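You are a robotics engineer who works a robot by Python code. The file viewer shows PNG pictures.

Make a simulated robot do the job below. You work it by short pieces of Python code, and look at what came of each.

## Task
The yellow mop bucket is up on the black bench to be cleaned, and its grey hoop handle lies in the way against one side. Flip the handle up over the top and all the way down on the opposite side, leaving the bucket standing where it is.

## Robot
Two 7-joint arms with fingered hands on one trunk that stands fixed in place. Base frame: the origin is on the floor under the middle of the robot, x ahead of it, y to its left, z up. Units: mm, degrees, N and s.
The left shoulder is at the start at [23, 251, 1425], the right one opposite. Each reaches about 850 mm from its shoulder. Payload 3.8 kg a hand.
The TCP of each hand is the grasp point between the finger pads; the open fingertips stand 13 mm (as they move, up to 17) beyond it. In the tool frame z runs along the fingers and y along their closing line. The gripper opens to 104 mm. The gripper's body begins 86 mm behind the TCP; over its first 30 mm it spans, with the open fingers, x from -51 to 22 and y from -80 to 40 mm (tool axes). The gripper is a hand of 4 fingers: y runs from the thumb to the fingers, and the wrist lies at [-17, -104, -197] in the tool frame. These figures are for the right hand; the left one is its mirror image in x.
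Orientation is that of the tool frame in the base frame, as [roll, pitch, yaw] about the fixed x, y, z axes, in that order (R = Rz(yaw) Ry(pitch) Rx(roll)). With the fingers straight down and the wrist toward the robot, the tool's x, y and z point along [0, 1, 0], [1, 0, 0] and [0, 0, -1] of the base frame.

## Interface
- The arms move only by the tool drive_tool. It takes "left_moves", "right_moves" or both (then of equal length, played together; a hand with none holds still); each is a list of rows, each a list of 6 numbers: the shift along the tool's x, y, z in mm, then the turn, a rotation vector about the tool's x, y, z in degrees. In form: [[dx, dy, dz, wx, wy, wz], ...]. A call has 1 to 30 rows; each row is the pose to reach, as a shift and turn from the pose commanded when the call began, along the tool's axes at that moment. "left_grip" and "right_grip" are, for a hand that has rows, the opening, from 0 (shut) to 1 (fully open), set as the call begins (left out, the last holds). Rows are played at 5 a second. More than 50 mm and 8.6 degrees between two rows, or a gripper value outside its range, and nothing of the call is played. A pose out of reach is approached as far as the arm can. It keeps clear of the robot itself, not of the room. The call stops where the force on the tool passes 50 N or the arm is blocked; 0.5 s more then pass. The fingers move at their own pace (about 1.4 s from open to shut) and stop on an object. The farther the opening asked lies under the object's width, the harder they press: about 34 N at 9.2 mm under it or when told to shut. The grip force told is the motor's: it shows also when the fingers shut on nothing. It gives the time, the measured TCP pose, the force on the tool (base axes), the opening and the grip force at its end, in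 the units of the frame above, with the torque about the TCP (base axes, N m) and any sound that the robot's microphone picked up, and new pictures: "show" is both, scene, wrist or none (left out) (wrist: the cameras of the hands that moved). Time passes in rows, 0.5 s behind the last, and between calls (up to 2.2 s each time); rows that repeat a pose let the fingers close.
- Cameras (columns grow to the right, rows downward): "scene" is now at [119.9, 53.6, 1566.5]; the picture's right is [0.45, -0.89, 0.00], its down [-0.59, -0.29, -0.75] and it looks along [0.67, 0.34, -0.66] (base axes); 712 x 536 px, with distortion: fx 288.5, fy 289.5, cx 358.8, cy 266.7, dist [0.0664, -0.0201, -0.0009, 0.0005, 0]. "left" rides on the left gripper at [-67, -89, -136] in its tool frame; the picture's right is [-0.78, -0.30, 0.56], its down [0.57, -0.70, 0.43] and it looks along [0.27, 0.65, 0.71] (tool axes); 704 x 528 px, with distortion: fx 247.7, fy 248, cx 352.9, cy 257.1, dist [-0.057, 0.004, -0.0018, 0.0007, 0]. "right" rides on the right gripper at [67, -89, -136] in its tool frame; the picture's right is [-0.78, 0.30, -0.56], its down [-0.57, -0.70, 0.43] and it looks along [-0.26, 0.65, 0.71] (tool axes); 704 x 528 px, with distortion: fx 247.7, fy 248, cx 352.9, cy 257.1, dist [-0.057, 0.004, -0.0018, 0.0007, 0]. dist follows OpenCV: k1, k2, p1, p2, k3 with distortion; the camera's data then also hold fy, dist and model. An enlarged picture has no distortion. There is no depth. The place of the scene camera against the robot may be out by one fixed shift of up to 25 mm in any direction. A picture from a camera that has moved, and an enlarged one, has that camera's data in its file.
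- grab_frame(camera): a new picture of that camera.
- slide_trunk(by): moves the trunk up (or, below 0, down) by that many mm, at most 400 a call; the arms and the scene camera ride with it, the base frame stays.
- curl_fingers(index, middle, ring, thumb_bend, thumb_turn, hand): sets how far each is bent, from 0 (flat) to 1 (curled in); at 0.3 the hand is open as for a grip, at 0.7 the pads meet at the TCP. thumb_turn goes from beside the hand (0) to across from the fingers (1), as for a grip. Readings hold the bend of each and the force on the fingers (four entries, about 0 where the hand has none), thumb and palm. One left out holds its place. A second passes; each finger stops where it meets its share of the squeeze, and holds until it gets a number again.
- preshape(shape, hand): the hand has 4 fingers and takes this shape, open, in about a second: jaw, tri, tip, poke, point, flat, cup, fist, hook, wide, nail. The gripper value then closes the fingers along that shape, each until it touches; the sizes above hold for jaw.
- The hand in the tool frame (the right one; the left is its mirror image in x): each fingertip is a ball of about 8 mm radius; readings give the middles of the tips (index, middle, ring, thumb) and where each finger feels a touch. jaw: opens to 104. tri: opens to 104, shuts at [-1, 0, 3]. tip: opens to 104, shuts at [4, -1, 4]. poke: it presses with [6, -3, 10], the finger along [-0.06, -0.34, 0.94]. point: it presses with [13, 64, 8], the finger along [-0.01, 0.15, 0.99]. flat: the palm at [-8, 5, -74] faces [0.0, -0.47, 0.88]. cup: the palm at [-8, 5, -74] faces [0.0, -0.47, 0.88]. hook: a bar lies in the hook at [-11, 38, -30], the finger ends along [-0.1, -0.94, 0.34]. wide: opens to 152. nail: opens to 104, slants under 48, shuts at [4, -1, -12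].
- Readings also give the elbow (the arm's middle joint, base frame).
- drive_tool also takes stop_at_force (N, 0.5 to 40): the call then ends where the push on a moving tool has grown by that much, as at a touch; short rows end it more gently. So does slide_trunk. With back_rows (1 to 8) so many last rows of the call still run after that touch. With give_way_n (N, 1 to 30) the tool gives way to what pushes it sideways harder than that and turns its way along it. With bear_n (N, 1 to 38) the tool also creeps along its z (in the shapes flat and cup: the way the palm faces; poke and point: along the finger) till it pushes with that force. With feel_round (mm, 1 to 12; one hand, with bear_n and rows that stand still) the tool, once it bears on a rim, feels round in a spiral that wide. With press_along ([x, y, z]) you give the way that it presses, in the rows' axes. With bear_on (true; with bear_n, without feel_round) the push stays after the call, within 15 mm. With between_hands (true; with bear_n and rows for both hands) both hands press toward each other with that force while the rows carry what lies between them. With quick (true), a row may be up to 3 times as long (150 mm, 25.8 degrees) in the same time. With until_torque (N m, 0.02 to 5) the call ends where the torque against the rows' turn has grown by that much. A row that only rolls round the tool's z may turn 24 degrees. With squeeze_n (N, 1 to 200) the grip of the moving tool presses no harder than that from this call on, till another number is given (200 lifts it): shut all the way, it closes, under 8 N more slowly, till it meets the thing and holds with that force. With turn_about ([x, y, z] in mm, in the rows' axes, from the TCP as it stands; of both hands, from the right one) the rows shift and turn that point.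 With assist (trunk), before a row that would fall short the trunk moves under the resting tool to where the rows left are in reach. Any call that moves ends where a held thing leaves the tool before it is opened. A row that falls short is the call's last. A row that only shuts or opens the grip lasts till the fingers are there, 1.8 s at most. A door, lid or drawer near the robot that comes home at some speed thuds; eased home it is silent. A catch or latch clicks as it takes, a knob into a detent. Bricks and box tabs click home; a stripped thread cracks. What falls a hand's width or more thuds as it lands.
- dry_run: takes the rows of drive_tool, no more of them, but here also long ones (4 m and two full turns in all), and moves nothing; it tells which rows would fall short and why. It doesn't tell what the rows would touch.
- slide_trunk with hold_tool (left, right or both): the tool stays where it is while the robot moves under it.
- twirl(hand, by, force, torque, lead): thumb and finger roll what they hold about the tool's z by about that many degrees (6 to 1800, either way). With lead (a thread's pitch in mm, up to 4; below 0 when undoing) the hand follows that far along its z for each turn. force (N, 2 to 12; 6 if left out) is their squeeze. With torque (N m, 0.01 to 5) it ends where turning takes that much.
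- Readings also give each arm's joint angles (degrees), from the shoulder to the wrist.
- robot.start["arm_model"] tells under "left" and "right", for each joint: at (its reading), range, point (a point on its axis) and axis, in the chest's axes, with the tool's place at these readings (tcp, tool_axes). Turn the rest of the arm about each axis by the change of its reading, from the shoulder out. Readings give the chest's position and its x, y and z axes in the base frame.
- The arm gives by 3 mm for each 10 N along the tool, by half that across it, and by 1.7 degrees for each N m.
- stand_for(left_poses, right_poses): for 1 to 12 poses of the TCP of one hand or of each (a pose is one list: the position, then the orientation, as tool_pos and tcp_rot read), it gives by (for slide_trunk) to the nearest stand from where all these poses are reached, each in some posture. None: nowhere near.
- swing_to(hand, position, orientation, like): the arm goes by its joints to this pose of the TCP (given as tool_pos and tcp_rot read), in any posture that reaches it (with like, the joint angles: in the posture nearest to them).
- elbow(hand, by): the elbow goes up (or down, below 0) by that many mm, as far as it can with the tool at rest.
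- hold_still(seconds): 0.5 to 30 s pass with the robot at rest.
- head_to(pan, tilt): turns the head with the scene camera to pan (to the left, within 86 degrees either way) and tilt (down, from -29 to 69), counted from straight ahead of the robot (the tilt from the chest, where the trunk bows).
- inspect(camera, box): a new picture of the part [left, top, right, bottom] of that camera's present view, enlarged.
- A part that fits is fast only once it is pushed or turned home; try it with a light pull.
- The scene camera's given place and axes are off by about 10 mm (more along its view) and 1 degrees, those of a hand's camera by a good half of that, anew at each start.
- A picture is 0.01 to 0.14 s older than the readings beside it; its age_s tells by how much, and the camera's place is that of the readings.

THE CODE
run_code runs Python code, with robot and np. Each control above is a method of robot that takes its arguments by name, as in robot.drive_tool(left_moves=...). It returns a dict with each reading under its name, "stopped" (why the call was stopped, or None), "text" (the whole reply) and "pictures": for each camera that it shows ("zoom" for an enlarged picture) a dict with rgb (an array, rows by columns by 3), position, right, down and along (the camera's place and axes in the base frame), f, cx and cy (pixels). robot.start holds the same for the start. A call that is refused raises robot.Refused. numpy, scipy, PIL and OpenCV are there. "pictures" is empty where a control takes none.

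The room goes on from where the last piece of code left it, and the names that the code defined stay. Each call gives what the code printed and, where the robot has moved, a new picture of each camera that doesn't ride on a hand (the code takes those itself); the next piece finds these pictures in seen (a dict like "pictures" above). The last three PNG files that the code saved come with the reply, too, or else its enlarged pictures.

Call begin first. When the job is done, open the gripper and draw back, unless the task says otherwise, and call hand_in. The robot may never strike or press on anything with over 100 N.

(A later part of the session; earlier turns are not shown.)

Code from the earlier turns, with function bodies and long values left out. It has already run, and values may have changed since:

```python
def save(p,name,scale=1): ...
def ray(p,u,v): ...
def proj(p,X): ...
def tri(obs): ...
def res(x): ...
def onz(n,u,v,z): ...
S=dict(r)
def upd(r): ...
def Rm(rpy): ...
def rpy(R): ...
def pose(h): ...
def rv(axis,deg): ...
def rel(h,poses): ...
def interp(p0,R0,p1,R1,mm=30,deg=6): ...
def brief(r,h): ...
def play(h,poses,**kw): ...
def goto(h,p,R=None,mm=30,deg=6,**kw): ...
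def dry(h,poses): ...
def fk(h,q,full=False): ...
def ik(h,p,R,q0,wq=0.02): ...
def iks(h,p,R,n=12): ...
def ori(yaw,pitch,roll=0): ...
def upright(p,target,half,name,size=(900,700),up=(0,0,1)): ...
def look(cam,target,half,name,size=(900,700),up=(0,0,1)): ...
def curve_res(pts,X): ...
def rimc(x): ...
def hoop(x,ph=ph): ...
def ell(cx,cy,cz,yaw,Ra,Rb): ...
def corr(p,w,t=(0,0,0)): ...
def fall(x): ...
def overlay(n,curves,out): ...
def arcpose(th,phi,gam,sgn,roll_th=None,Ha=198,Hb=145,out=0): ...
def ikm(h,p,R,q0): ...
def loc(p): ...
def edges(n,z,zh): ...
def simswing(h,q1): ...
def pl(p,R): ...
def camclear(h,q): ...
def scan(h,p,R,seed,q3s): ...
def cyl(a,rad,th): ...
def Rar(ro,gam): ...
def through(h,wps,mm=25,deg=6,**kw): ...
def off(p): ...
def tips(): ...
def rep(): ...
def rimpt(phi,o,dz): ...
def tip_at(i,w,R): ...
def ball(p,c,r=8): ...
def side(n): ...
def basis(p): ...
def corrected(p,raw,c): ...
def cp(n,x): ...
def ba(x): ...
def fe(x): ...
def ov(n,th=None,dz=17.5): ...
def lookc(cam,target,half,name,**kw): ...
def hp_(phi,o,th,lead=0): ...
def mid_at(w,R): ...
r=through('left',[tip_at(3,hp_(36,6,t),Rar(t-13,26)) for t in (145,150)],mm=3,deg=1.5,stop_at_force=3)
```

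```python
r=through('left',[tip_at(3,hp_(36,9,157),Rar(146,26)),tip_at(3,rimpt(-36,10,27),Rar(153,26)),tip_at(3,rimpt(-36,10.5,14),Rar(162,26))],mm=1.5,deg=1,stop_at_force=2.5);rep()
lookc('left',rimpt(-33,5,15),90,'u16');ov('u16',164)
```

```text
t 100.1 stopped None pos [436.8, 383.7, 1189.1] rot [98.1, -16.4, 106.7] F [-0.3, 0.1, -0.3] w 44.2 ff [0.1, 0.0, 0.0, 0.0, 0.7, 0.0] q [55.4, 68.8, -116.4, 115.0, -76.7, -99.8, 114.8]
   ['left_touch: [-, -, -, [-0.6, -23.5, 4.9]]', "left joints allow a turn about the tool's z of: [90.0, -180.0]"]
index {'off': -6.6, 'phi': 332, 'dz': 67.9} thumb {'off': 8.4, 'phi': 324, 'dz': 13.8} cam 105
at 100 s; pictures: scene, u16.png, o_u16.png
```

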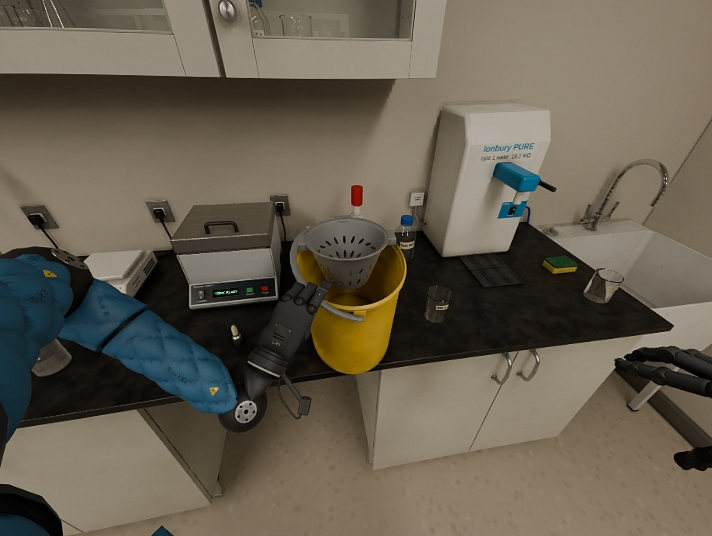

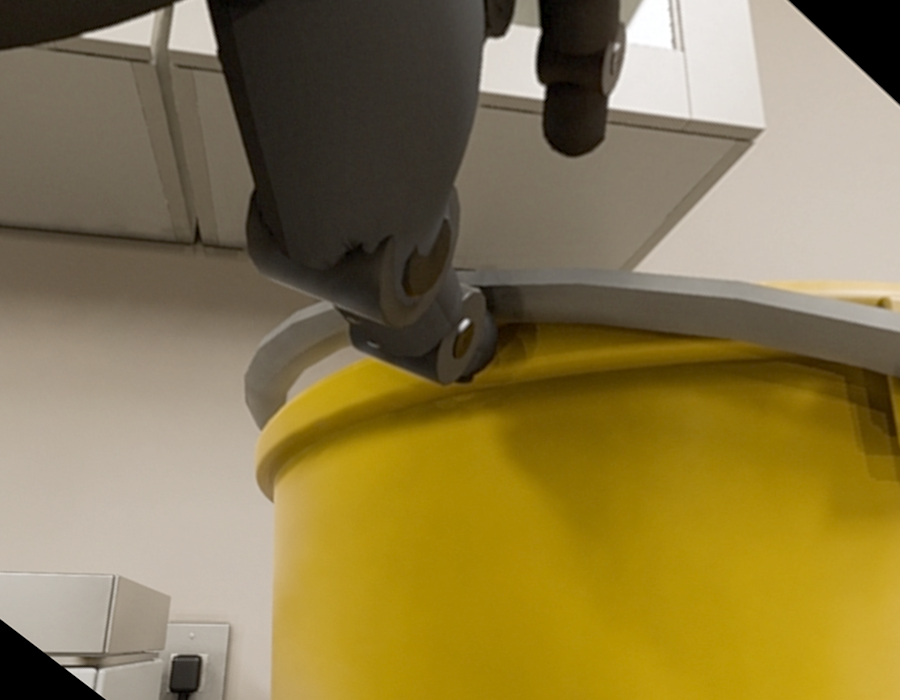

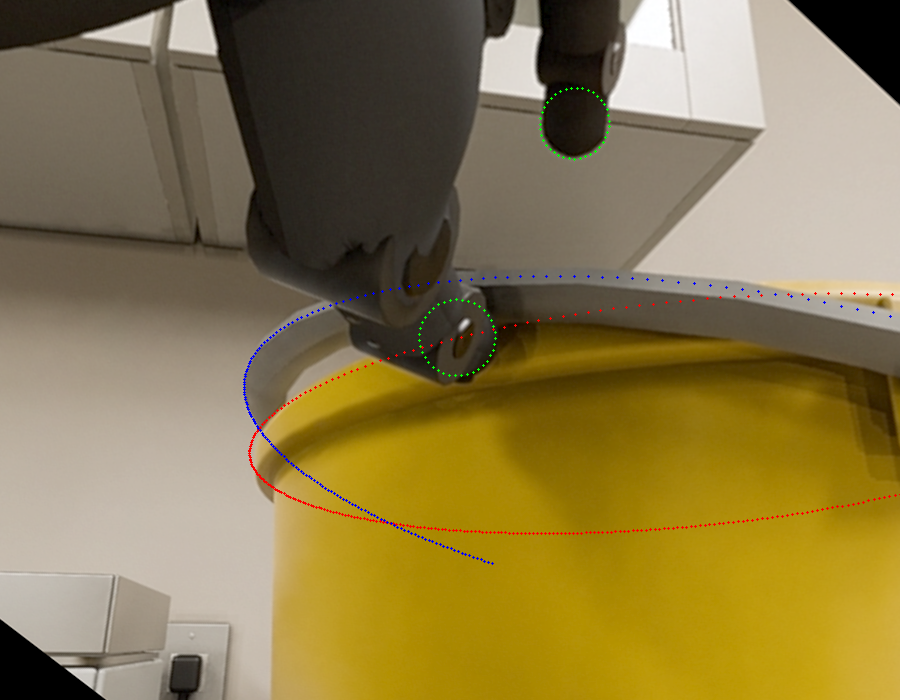

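```python
r=upd(robot.curl_fingers(hand='left',index=0.33));brief(r,'left');rep()
Re=Rar(165,26)
r=through('left',[tip_at(3,rimpt(-36,9.5,0),Re)],mm=1.5,deg=1,stop_at_force=2.5);rep()
for dz in (-8,-13,-18,-23):
    if r['stopped']:break
    r=through('left',[tip_at(3,rimpt(-36,9,dz),Re)],mm=1.5,deg=1,stop_at_force=2.5);rep()
lookc('left',rimpt(-28,5,0),100,'u17');ov('u17',182)
```

```text
t 101.3 stopped None pos [437.0, 383.6, 1189.4] rot [98.1, -16.3, 107.0] F [-1.1, 1.0, 0.0] w 68.0 ff [0.0, 0.1, 0.0, 0.0, 0.7, 0.0] q [55.4, 68.8, -116.4, 115.0, -76.7, -99.8, 114.8]
   ['left_mean force: [-0.3, 0.26, -0.33]', 'left_touch: [-, -, -, [-0.2, -22.8, 4.2]]', 'right_mean force: [-0.01, -0.13, 0.1]']
index {'off': -11.9, 'phi': 335, 'dz': 88.6} thumb {'off': 8.2, 'phi': 324, 'dz': 14.1} cam 105
t 103.5 stopped None pos [433.8, 383.3, 1175.0] rot [96.4, -13.4, 106.7] F [0.4, -0.5, -0.1] w 71.6 ff [0.1, 0.0, 0.1, 0.0, 0.7, 0.0] q [50.0, 66.3, -112.8, 110.5, -78.7, -102.5, 118.8]
   ['left_touch: [-, -, -, [0.2, -22.8, 4.4]]', "left joints allow a turn about the tool's z of: [90.0, -170.0]"]
index {'off': -6.8, 'phi': 335, 'dz': 79.8} thumb {'off': 10.0, 'phi': 325, 'dz': -1.5} cam 105
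t 105.1 stopped None pos [435.6, 385.2, 1168.6] rot [96.9, -13.3, 106.6] F [0.4, -1.1, -2.1] w 71.5 ff [0.0, 0.1, 0.1, 0.0, 0.6, 0.1] q [49.4, 65.8, -112.7, 109.2, -78.2, -102.4, 119.8]
   ['left_touch: [-, -, -, [0.9, -22.7, 3.2]]', "left joints allow a turn about the tool's z of: [100.0, -170.0]"]
index {'off': -9.4, 'phi': 334, 'dz': 73.3} thumb {'off': 8.4, 'phi': 324, 'dz': -7.9} cam 105
t 106.3 stopped None pos [432.8, 386.6, 1163.7] rot [96.5, -13.3, 107.3] F [-0.8, 0.1, 0.6] w 71.5 ff [0.0, 0.1, 0.1, 0.0, 0.6, 0.1] q [48.7, 64.9, -112.5, 108.1, -78.2, -103.3, 119.7]
   ['left_touch: [-, -, -, [1.5, -22.7, 3.8]]', "left joints allow a turn about the tool's z of: [100.0, -170.0]"]
index {'off': -6.8, 'phi': 333, 'dz': 68.5} thumb {'off': 11.1, 'phi': 324, 'dz': -12.8} cam 105
t 107.4 stopped None pos [436.5, 385.9, 1158.8] rot [96.7, -13.8, 106.9] F [-0.4, 0.3, 0.1] w 71.3 ff [0.0, 0.0, 0.0, 0.0, 0.3, 0.0] q [48.4, 64.4, -112.5, 106.9, -78.2, -102.9, 120.2]
   ["left joints allow a turn about the tool's z of: [100.0, -170.0]"]
index {'off': -10.3, 'phi': 334, 'dz': 63.3} thumb {'off': 7.6, 'phi': 324, 'dz': -17.7} cam 105
t 108.7 stopped None pos [433.0, 385.3, 1154.1] rot [96.6, -13.2, 106.9] F [-0.2, -0.4, -0.5] w 71.0 ff [0.0, 0.1, 0.0, 0.1, 0.0, 0.0] q [47.6, 63.7, -112.4, 106.0, -78.3, -103.7, 121.1]
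   ["left joints allow a turn about the tool's z of: [100.0, -170.0]"]
index {'off': -6.6, 'phi': 334, 'dz': 58.9} thumb {'off': 10.6, 'phi': 324, 'dz': -21.0} cam 105
at 109 s; pictures: scene, u17.png, o_u17.png
```

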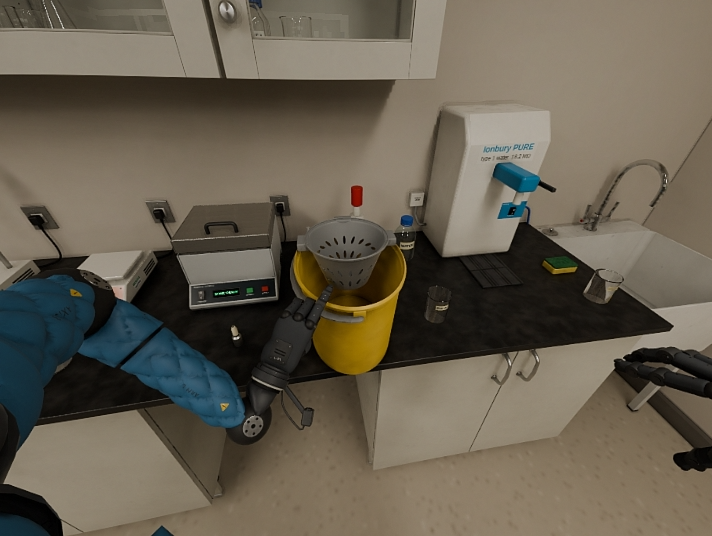

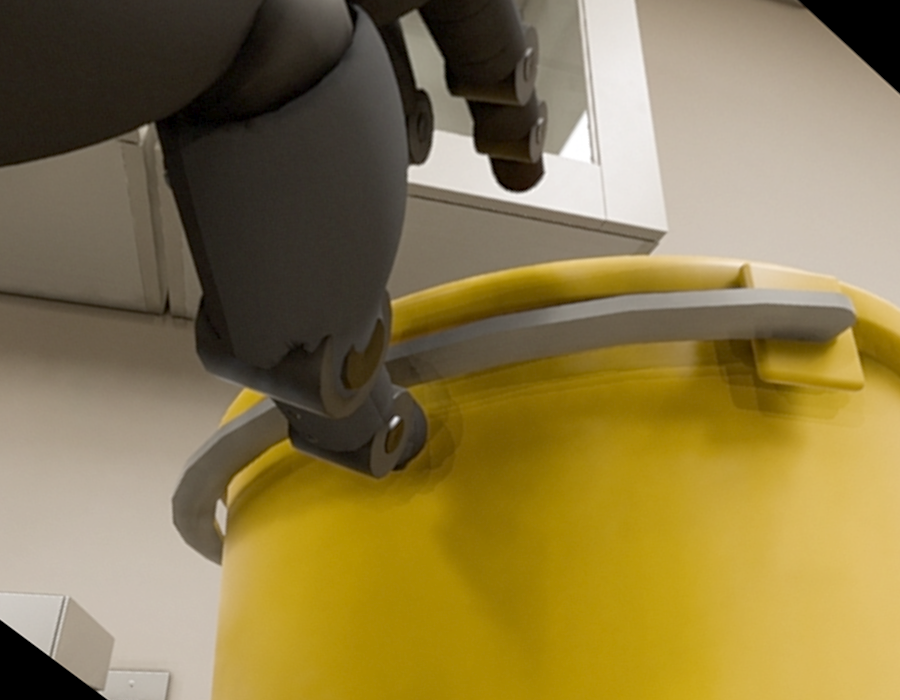

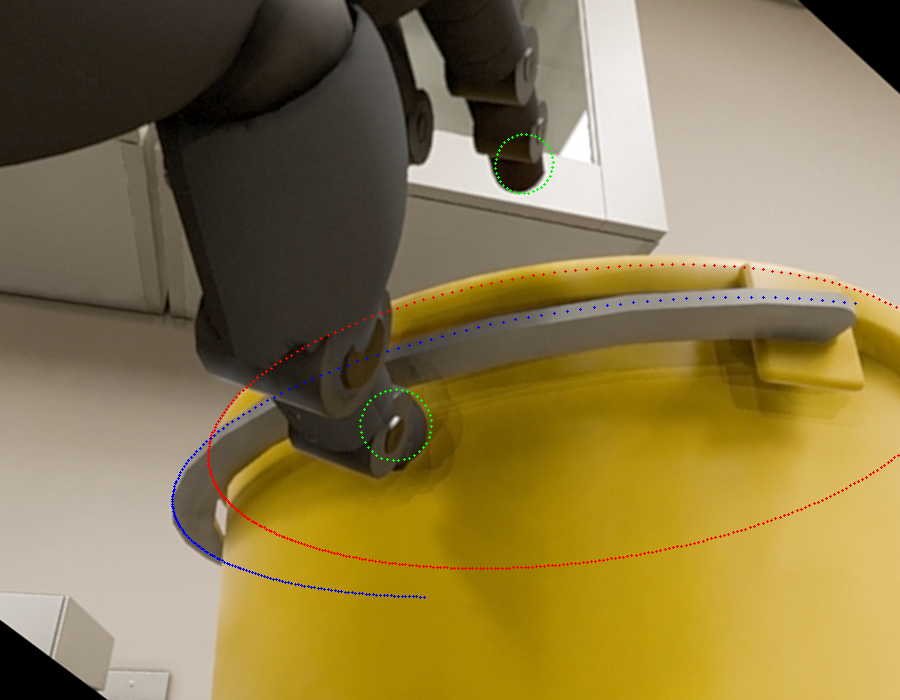

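```python
r=through('left',[tip_at(3,rimpt(-36,45,-23),Re)],mm=4,deg=2,stop_at_force=3);rep()
wps=[tip_at(3,rimpt(-42,95,10),Re),(np.array([340,520,1290.]),Rar(150,26))]
dry('left',wps)
r=through('left',wps,mm=15,deg=3,left_grip=1.0);rep()
r=upd(robot.preshape(shape='jaw',hand='left'))
r=goto('right',[420,80,1160],ori(35,35))
lookc('right',[560,370,1090],230,'u18',size=(900,850));ov('u18',182)
r=upd(robot.head_to(pan=26.5,tilt=40.9))
z=robot.inspect(camera='scene', box=[225,140,405,360])['pictures']['zoom'];save(z,'zend')
```

```text
t 110.9 stopped None pos [400.2, 386.4, 1152.8] rot [96.8, -13.8, 107.0] F [-0.6, 0.1, 0.8] w 71.0 ff [0.1, 0.0, 0.0, 0.1, 0.0, 0.1] q [42.4, 66.3, -110.8, 109.5, -82.5, -105.8, 119.0]
   ["left joints allow a turn about the tool's z of: [100.0, -170.0]"]
index {'off': 25.3, 'phi': 332, 'dz': 57.3} thumb {'off': 43.6, 'phi': 324, 'dz': -22.3} cam 105
every row is in reach
left fingertips at the last pose, as now bent (base frame): [[366.0, 492.0, 1330.0], [295.0, 516.0, 1301.0], [282.0, 531.0, 1307.0], [333.0, 532.0, 1261.0]]
t 114.5 stopped None pos [340.0, 521.0, 1289.2] rot [104.1, -26.4, 104.0] F [0.0, -0.1, 1.4] w 102.0 ff [0.0, 0.1, 0.1, 0.0, 0.0, 0.1] q [45.8, 111.4, -102.8, 127.4, -87.6, -77.3, 132.8]
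   ["left joints allow a turn about the tool's z of: [150.0, -80.0]"]
index {'off': 98.5, 'phi': 301, 'dz': 184.1} thumb {'off': 159.0, 'phi': 296, 'dz': 91.4} cam 105
t 118.1 stopped None pos [420.1, 79.0, 1160.2] rot [145.2, 0.4, 125.0] F [0.3, -0.1, -0.9] w 103.9 ff [0.1, 0.1, 0.0, 0.1, 0.1, 0.0] q [48.8, 22.7, -83.9, 120.6, -12.9, -63.0, 68.9]
   ["right joints allow a turn about the tool's z of: [70.0, -340.0]"]
at 119 s; pictures: scene, u18.png, o_u18.png, zend.png
```

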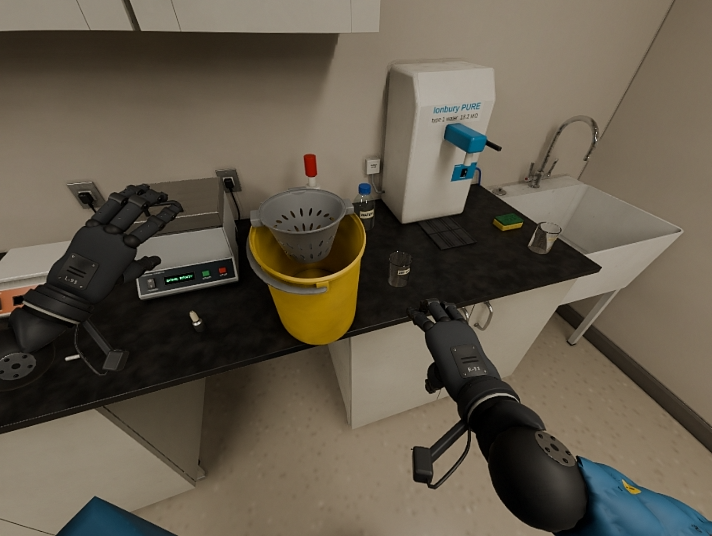

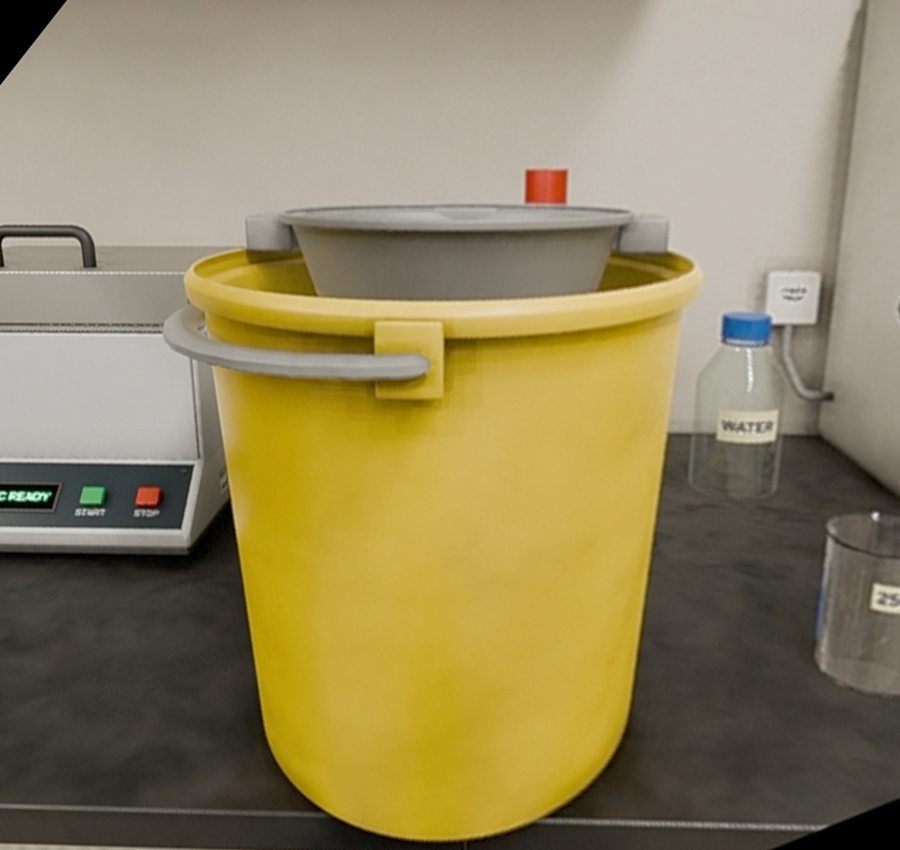

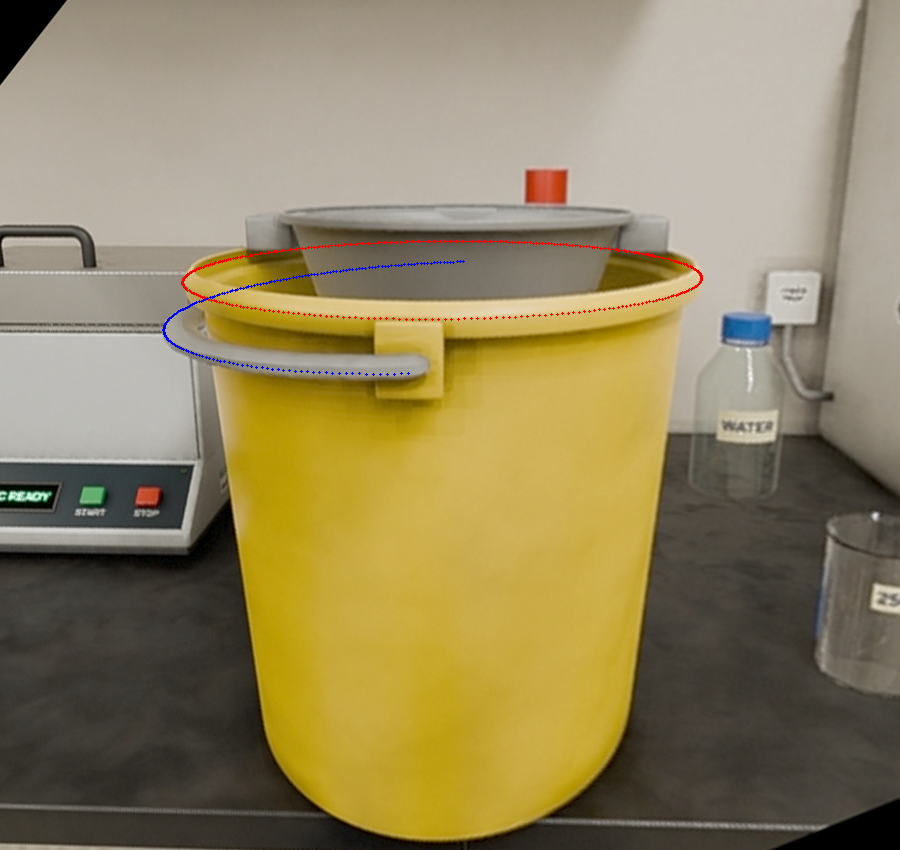

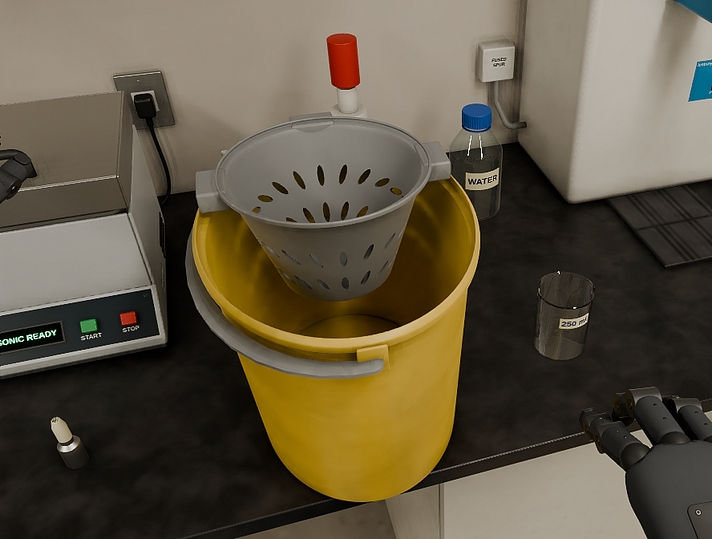

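Request:
hand_in()

```text
Handed in.
```

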